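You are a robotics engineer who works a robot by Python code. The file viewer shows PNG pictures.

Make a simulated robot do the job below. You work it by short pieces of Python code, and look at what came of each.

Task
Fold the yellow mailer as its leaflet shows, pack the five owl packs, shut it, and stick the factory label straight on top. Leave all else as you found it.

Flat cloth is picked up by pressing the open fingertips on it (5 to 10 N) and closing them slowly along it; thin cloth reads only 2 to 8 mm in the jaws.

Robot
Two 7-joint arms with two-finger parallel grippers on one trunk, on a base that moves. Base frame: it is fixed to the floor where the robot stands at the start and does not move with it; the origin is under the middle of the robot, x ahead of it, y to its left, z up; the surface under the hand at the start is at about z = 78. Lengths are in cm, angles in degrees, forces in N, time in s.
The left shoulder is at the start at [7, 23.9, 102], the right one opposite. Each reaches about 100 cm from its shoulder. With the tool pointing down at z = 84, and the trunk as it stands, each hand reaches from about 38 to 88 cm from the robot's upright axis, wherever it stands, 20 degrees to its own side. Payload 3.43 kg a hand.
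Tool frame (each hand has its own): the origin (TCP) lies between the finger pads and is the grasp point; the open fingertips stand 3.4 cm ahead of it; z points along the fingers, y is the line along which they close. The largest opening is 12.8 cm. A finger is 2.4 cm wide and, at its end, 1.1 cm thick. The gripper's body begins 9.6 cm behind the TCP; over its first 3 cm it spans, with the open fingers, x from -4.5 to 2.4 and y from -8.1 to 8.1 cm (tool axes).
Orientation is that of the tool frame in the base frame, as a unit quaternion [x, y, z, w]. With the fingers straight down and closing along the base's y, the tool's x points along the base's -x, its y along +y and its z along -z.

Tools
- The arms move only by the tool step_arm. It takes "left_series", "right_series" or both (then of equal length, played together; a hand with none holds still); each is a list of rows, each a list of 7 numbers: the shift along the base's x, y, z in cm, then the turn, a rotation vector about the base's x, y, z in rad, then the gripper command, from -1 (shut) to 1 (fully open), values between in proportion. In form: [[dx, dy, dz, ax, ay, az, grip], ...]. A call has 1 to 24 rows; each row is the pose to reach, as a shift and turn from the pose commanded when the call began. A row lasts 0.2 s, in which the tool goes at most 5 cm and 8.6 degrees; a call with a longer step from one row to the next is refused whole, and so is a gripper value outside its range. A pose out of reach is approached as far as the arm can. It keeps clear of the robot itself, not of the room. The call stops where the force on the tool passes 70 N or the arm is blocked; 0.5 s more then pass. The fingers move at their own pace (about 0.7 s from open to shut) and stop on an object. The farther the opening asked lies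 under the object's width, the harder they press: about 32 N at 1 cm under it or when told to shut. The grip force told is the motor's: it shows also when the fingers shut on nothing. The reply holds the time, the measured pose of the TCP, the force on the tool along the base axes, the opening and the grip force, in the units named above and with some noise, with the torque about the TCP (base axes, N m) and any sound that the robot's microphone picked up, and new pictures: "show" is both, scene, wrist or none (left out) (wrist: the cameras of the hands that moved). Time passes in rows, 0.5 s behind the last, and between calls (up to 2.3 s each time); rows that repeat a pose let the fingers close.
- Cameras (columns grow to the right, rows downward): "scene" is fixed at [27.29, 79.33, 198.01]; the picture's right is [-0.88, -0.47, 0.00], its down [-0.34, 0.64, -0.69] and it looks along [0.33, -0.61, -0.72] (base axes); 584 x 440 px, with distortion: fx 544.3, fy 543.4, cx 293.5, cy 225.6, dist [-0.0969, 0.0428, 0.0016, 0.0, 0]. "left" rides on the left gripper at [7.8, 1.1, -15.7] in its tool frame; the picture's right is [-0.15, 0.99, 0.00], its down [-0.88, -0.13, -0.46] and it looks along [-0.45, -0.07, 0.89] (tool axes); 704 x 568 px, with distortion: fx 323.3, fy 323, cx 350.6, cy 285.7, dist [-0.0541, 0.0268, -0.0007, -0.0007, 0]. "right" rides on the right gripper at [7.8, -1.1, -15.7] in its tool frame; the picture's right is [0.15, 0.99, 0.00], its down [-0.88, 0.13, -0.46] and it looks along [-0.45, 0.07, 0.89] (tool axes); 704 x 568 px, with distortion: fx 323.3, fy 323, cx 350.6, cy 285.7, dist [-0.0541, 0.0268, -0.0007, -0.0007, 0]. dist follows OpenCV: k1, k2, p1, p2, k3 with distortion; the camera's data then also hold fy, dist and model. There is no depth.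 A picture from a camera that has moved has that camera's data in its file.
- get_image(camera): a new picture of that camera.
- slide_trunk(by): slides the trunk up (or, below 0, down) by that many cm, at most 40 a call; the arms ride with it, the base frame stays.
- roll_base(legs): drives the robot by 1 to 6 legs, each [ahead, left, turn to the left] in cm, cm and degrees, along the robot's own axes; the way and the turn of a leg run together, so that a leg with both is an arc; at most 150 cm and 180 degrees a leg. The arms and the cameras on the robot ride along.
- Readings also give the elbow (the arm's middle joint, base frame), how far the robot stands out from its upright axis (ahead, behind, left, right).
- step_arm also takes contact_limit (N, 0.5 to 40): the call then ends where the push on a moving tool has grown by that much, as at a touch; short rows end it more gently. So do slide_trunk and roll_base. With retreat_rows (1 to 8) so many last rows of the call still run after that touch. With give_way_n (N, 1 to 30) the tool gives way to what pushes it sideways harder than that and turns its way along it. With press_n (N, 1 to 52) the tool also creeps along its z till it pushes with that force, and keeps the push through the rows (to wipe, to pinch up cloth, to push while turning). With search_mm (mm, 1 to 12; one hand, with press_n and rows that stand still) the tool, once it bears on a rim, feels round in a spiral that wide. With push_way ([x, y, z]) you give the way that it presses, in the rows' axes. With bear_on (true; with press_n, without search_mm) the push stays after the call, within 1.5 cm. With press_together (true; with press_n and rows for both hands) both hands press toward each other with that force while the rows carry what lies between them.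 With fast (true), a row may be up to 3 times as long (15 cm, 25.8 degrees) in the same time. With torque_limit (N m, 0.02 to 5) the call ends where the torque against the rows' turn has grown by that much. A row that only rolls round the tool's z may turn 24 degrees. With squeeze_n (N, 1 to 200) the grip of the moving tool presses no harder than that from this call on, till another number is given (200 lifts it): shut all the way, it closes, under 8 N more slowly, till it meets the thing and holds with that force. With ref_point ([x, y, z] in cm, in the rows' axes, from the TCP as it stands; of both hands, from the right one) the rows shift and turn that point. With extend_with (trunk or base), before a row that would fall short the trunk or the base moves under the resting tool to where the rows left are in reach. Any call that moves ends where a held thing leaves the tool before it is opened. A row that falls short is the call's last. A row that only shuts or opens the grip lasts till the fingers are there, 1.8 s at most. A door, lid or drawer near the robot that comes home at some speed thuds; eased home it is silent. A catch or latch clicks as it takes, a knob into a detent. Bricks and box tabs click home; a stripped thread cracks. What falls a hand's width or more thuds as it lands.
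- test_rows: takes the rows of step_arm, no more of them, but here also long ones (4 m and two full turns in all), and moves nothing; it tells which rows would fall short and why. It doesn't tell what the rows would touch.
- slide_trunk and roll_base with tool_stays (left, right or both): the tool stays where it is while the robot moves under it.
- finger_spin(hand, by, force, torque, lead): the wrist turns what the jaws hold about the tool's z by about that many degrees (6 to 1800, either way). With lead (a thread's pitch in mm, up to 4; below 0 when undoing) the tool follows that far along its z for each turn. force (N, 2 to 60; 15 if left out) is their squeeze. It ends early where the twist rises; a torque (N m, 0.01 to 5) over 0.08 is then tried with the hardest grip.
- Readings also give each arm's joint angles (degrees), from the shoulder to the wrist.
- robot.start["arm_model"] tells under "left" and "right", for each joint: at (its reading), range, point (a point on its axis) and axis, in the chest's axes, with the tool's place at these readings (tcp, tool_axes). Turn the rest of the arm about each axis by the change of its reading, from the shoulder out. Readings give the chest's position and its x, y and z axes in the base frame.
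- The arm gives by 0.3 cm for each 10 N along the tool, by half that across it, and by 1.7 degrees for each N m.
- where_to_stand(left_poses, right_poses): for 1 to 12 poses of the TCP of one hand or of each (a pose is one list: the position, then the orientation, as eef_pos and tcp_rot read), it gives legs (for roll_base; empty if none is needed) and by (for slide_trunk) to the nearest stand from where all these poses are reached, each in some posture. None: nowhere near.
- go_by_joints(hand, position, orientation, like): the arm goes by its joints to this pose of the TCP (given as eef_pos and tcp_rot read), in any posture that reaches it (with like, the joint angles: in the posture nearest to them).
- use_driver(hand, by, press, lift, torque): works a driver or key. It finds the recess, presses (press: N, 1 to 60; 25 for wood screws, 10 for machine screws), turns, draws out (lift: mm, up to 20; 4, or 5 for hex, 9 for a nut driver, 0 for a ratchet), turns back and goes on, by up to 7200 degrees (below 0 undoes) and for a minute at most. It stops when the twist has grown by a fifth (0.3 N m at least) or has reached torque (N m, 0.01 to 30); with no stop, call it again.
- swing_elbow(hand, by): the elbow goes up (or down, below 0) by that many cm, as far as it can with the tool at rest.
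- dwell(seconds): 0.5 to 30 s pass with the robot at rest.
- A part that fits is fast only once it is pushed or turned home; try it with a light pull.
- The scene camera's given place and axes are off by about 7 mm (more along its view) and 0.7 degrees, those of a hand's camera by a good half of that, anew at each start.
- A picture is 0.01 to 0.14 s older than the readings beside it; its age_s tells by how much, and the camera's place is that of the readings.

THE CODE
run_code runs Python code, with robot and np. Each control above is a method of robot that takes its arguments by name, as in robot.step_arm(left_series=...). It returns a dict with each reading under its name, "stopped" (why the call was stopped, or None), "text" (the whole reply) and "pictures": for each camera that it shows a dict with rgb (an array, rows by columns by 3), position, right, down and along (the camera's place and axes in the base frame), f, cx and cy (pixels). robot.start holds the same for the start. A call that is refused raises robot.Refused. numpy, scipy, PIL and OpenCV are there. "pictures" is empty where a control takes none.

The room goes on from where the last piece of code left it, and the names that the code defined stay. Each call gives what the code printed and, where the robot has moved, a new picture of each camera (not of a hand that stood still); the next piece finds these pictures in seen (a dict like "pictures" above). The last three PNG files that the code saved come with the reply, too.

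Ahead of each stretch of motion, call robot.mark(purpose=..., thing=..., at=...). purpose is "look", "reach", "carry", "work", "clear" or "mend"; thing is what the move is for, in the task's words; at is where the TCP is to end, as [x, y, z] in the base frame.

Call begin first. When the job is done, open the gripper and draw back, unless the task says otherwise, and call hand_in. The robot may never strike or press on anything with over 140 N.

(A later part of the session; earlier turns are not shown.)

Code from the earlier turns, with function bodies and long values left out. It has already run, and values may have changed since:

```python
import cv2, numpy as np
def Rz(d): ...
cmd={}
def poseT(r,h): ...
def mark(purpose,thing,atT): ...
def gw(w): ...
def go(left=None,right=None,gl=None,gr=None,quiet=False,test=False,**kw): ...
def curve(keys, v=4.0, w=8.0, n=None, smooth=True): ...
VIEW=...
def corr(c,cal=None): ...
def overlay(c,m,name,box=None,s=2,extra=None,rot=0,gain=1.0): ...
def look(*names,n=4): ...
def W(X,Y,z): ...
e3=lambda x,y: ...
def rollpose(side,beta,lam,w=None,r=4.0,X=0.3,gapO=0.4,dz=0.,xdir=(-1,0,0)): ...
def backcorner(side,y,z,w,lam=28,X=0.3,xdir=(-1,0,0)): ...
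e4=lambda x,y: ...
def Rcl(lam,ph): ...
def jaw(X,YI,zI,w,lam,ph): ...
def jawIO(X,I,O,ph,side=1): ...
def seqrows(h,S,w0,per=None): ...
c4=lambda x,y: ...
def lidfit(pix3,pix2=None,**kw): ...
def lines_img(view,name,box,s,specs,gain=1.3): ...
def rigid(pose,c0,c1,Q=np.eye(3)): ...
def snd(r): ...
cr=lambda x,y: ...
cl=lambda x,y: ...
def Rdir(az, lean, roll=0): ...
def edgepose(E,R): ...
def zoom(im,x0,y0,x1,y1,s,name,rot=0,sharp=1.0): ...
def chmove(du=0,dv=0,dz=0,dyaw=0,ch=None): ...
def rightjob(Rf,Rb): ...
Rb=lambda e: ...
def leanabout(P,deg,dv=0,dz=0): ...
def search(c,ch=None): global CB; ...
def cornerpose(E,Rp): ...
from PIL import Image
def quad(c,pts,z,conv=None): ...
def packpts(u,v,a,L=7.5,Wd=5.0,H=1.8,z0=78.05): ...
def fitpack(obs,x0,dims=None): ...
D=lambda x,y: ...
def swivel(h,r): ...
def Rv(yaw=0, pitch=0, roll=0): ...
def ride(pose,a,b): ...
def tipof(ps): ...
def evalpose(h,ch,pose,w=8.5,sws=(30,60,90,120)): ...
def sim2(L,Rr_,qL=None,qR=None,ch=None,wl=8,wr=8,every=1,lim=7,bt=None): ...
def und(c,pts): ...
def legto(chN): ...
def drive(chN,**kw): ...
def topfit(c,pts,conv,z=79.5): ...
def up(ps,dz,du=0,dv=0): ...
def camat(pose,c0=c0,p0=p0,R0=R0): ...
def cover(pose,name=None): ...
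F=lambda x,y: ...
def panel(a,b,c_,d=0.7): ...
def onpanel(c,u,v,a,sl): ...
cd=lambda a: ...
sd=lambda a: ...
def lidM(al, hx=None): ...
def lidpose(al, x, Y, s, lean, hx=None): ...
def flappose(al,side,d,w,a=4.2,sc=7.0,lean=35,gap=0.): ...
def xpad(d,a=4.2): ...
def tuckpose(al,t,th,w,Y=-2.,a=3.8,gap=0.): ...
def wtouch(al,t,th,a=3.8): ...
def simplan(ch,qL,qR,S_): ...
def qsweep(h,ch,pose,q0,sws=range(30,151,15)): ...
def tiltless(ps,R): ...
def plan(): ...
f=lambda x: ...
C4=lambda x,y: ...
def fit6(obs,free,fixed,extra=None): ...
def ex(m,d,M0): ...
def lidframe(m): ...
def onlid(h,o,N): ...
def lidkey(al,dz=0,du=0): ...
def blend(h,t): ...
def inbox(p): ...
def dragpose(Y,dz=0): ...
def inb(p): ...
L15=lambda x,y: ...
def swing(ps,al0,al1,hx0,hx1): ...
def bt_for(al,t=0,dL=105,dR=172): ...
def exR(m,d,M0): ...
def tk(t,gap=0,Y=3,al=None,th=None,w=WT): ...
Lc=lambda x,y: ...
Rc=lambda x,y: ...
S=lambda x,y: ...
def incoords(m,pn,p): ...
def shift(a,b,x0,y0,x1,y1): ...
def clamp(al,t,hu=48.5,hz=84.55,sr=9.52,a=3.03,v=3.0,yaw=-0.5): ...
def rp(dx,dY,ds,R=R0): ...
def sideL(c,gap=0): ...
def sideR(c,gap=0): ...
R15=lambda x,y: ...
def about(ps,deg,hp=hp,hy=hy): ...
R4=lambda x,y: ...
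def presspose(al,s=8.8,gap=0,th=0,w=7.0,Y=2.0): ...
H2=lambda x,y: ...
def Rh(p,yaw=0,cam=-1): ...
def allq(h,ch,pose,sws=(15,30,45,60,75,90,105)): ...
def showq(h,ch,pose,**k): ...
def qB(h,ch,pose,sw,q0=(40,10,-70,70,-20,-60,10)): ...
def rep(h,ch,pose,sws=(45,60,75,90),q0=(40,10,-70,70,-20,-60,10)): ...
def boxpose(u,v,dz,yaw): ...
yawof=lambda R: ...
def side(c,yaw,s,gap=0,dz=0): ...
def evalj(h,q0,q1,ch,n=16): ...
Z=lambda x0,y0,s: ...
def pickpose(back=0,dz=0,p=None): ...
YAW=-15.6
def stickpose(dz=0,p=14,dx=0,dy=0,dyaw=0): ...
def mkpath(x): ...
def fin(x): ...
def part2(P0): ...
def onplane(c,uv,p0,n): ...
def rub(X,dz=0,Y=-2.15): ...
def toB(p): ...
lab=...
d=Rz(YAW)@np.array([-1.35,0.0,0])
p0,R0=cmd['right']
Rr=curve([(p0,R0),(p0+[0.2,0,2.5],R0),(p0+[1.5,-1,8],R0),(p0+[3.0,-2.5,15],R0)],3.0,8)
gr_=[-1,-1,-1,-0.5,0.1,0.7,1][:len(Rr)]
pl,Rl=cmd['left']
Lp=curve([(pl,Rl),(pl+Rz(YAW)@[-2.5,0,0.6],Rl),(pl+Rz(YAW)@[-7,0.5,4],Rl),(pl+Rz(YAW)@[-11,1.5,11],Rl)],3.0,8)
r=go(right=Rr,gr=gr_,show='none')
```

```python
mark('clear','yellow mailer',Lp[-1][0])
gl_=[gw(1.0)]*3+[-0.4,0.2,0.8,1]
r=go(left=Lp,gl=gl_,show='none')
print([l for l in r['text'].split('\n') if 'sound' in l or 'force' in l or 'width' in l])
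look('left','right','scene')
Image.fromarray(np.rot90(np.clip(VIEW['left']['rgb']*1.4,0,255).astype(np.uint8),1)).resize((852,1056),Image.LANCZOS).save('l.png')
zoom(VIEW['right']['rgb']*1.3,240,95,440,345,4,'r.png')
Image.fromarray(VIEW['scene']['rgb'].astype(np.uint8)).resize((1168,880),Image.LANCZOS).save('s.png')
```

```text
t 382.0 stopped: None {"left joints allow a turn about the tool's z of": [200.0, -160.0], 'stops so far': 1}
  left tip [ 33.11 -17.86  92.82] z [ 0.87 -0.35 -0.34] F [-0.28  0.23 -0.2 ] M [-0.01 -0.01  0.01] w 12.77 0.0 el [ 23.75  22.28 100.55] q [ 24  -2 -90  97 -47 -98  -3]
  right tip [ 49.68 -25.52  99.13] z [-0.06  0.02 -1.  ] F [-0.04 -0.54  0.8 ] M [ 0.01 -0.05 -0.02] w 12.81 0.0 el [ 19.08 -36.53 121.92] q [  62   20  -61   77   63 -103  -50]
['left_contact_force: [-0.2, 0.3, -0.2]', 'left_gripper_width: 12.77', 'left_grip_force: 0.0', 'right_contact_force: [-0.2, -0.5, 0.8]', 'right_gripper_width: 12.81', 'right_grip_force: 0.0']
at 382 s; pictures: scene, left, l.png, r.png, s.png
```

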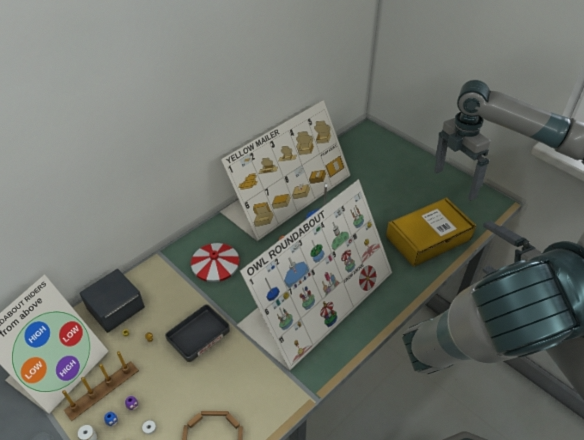

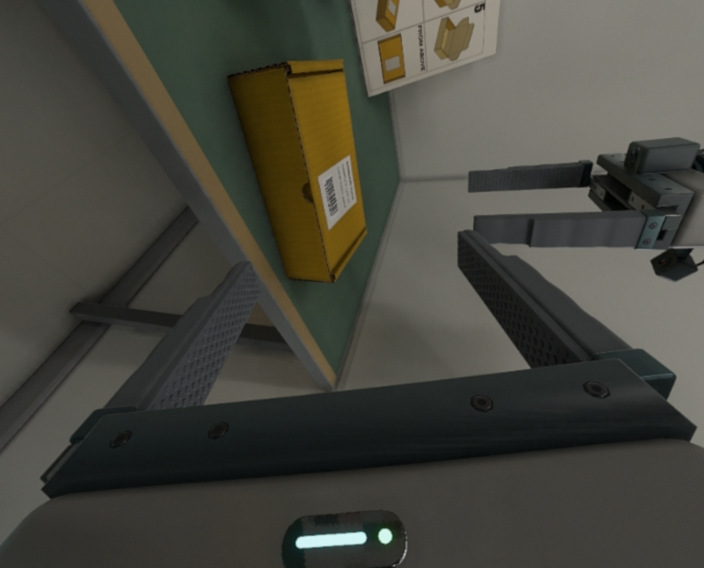

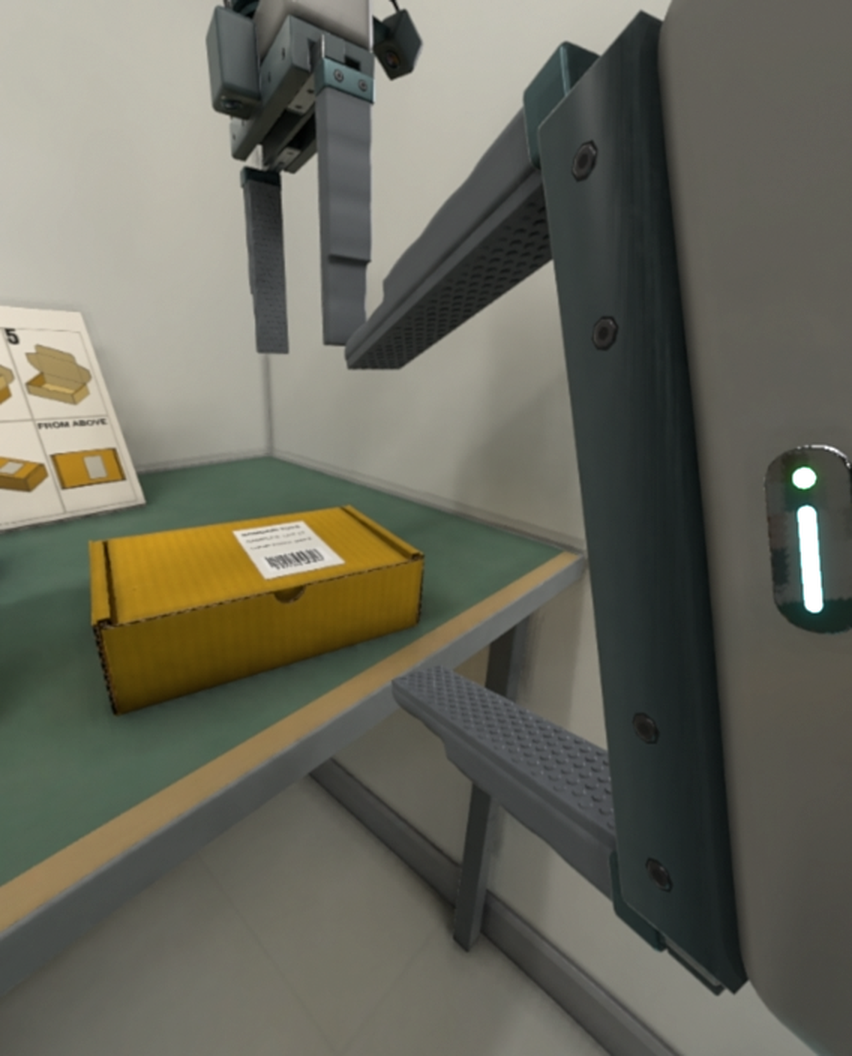

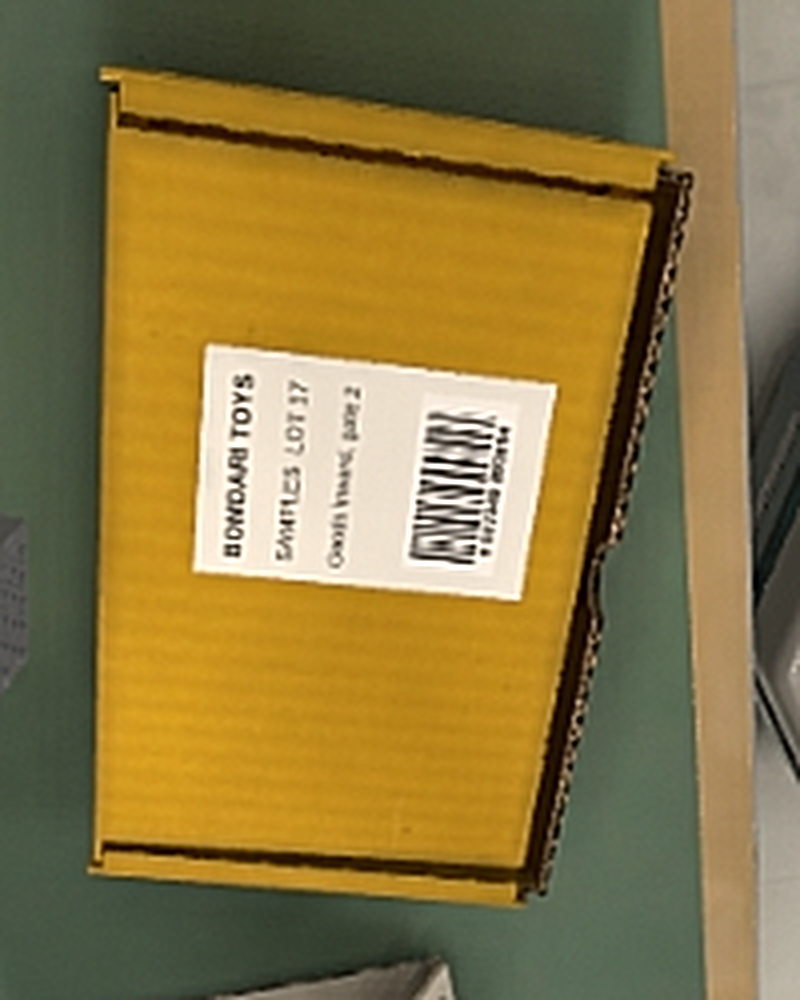

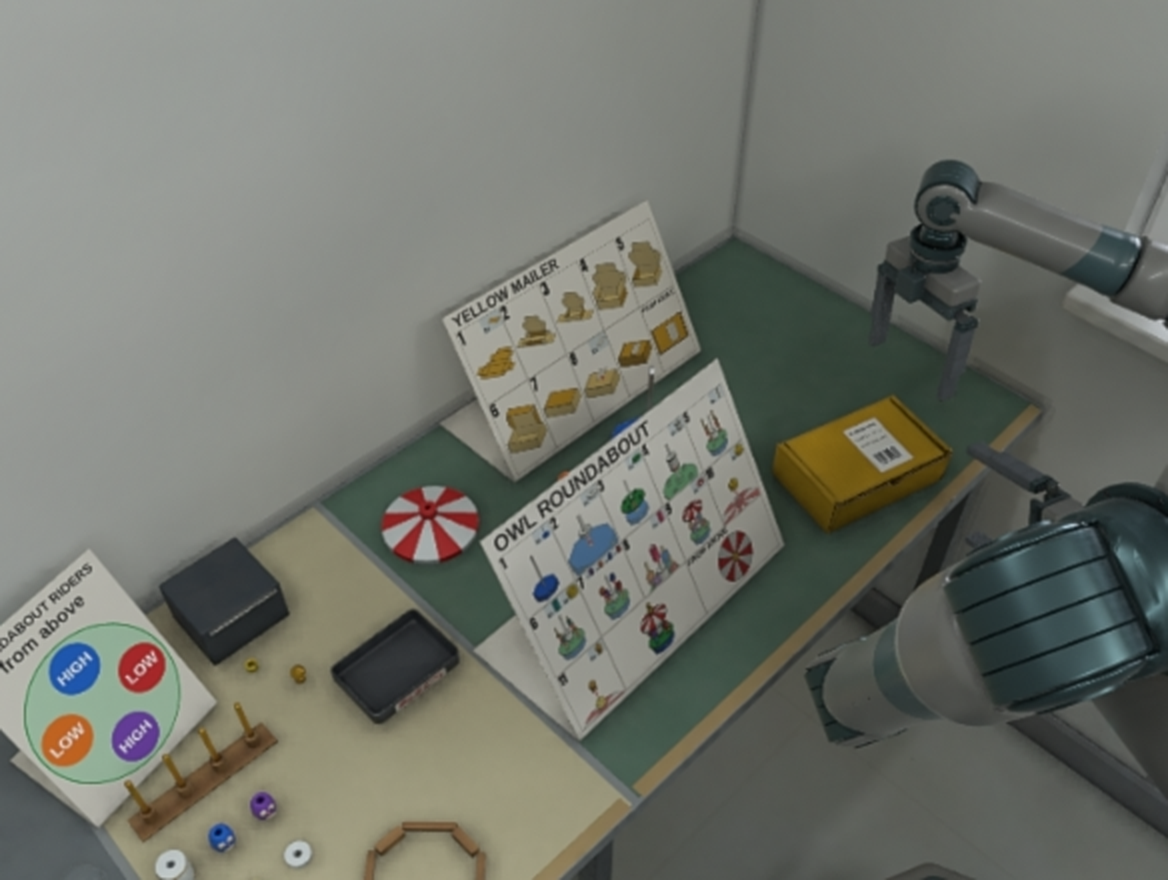

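```python
c=corr(VIEW['right'])
def P(x,y): return toB(onplane(c,np.array([240+(x+.5)/4-.5,95+(y+.5)/4-.5]),W(0,0,6.3),np.array([0,0,1.])))
labc=[P(206,344),P(557,385),P(521,599),P(193,571)]
lidc=[P(112,127),P(652,205),P(523,866),P(96,842)]
print(np.round(labc,2)); print(np.round(lidc,2))
ang=lambda a,b: np.degrees(np.arctan2(*(b-a)[[1,0]]))
print('label long edges',ang(labc[1],labc[0]),ang(labc[2],labc[3]),'lid sides',ang(lidc[1],lidc[0]),ang(lidc[2],lidc[3]))
print('label short',ang(labc[0],labc[3]),ang(labc[1],labc[2]),'lid back/front',ang(lidc[0],lidc[3]),ang(lidc[1],lidc[2]))
a=robot.start['pictures']['scene']['rgb'].astype(np.float32); b=VIEW['scene']['rgb'].astype(np.float32)
dif=np.clip(np.abs(cv2.GaussianBlur(a,(0,0),1)-cv2.GaussianBlur(b*a[:150,:200].mean()/b[:150,:200].mean(),(0,0),1))*4,0,255)
Image.fromarray(np.concatenate([a,b],1).astype(np.uint8)).resize((1752,660),Image.LANCZOS).save('cmp.png')
Image.fromarray(dif.astype(np.uint8)).resize((1168,880)).save('dif.png')
```

```text
[[ 4.2  -4.91  6.3 ]
 [-4.7  -5.03  6.3 ]
 [-4.76  0.84  6.3 ]
 [ 4.19  1.08  6.3 ]]
[[ 6.64 -9.54  6.3 ]
 [-6.22 -9.6   6.3 ]
 [-6.32  9.49  6.3 ]
 [ 6.6   9.94  6.3 ]]
label long edges 0.8191114117650151 1.5239954048295632 lid sides 0.28849008330831094 1.9810637251871883
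label short 90.10073074259503 90.65710136559655 lid back/front 90.11303853396757 90.30546584238046
at 382 s; pictures: cmp.png, dif.png
```

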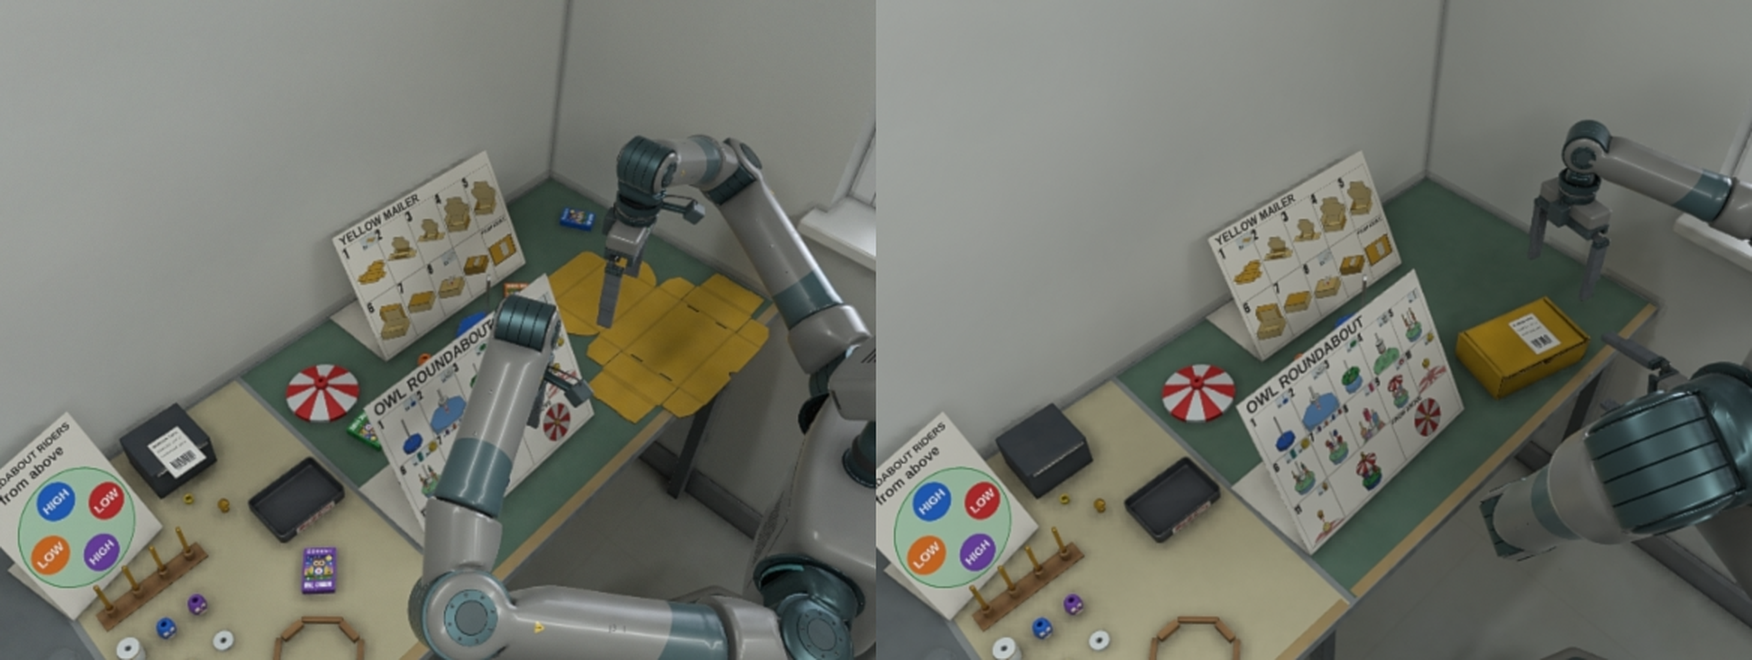

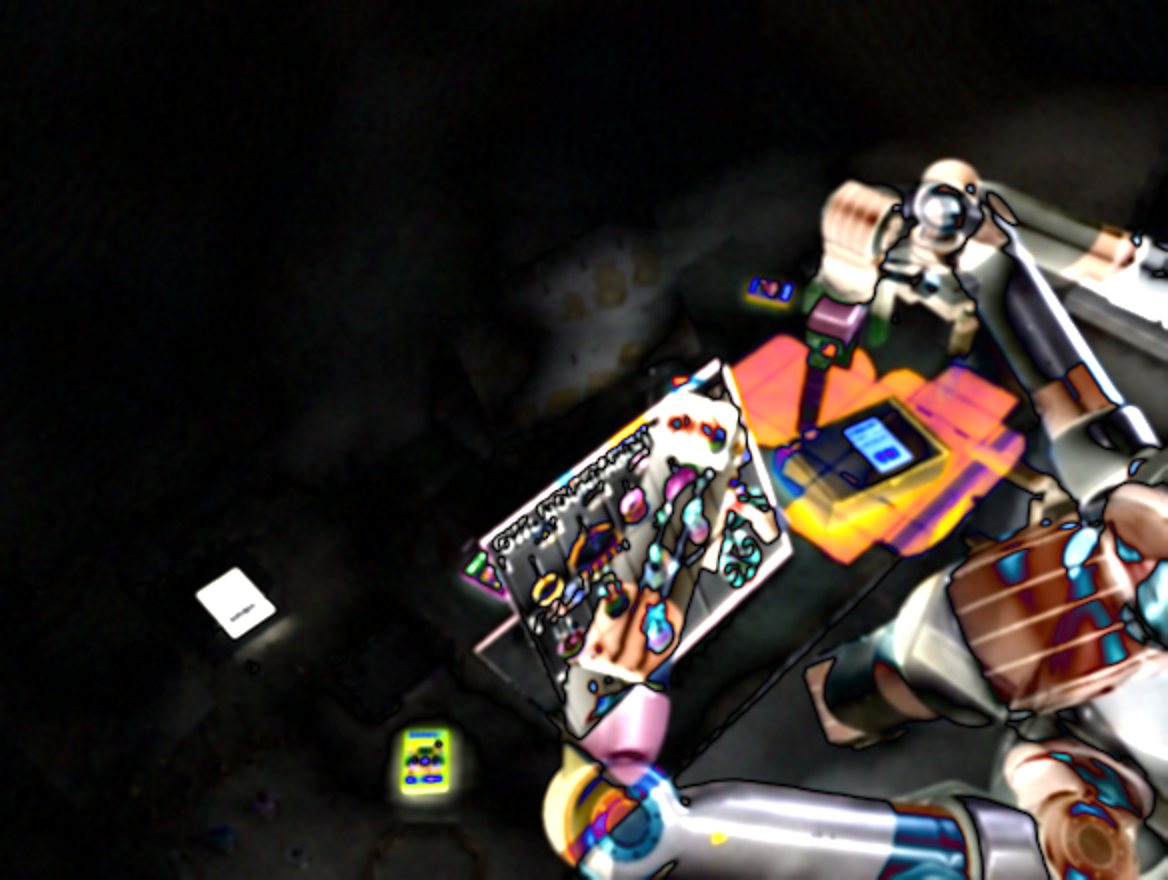

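```python
box=(225,170,410,380); s_=4
def cr(im): return cv2.resize(im[box[1]:box[3],box[0]:box[2]],None,fx=s_,fy=s_,interpolation=cv2.INTER_CUBIC)
Image.fromarray(np.clip(np.concatenate([cr(a),cr(b)],1),0,255).astype(np.uint8)).save('cmp.png')
ga=cv2.cvtColor(a.astype(np.uint8),cv2.COLOR_RGB2GRAY).astype(np.float32); gb=cv2.cvtColor(b.astype(np.uint8),cv2.COLOR_RGB2GRAY).astype(np.float32)
cs=corr(VIEW['scene'])
def shift(x,y,h=9,R=12):
    t=cv2.resize(ga[y-h:y+h,x-h:x+h],None,fx=4,fy=4,interpolation=cv2.INTER_CUBIC); w=cv2.resize(gb[y-h-R:y+h+R,x-h-R:x+h+R],None,fx=4,fy=4,interpolation=cv2.INTER_CUBIC)
    m=cv2.matchTemplate(w,t,cv2.TM_CCOEFF_NORMED); _,mx,_,l=cv2.minMaxLoc(m); return np.array(l)/4-R,mx
for nm,(x,y,z) in {'foot back':(241,327,78.2),'front right':(394,276,79),'top left':(243,273,103.8),'top right':(363,185,103.8),'mailer leaflet':(226,162,100)}.items():
    d,mx=shift(x,y,7)
    p1=onplane(cs,np.array([x,y],float),np.array([0,0,z]),np.array([0,0,1.])); p2=onplane(cs,np.array([x,y])+d,np.array([0,0,z]),np.array([0,0,1.]))
    print(nm,d,round(mx,2),np.round(p1,1),np.round(p2-p1,2))
```

```text
foot back [-2.   -1.25] 0.99 [66.9 38.5 78.2] [ 0.65  0.12 -0.  ]
front right [-4.  -3.5] 0.99 [49.4 -2.5 79. ] [ 1.57 -0.18  0.  ]
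top left [-1.75 -1.5 ] 0.75 [ 63.4  38.6 103.8] [ 0.59 -0.    0.  ]
top right [-5.   -2.75] 0.95 [ 63.8  -2.4 103.8] [1.6  0.12 0.  ]
mailer leaflet [0. 0.] 1.0 [ 99.4  14.2 100. ] [0. 0. 0.]
at 382 s; pictures: cmp.png
```

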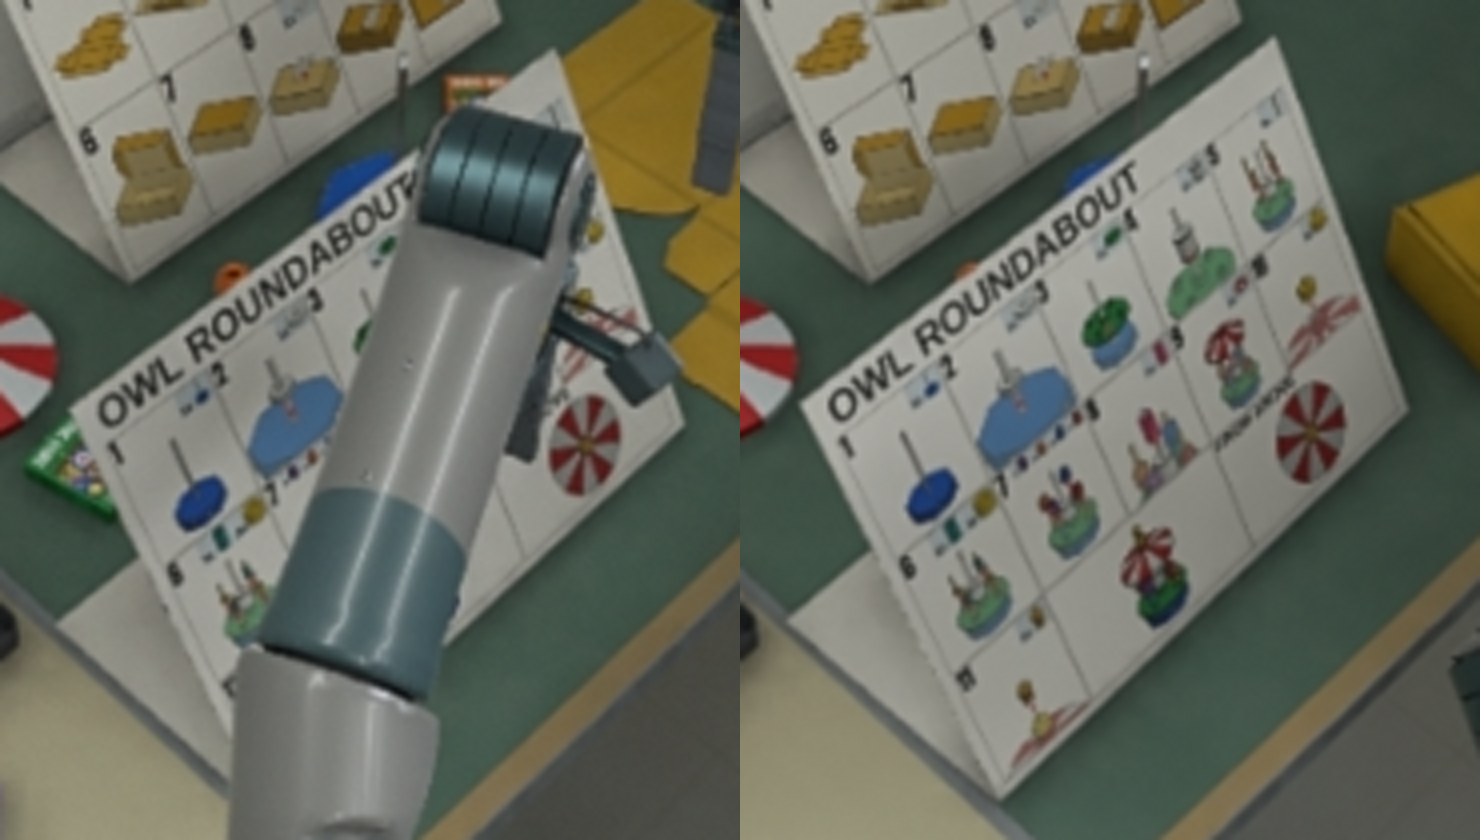

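Request:
hand_in()

```text
Handed in.
```

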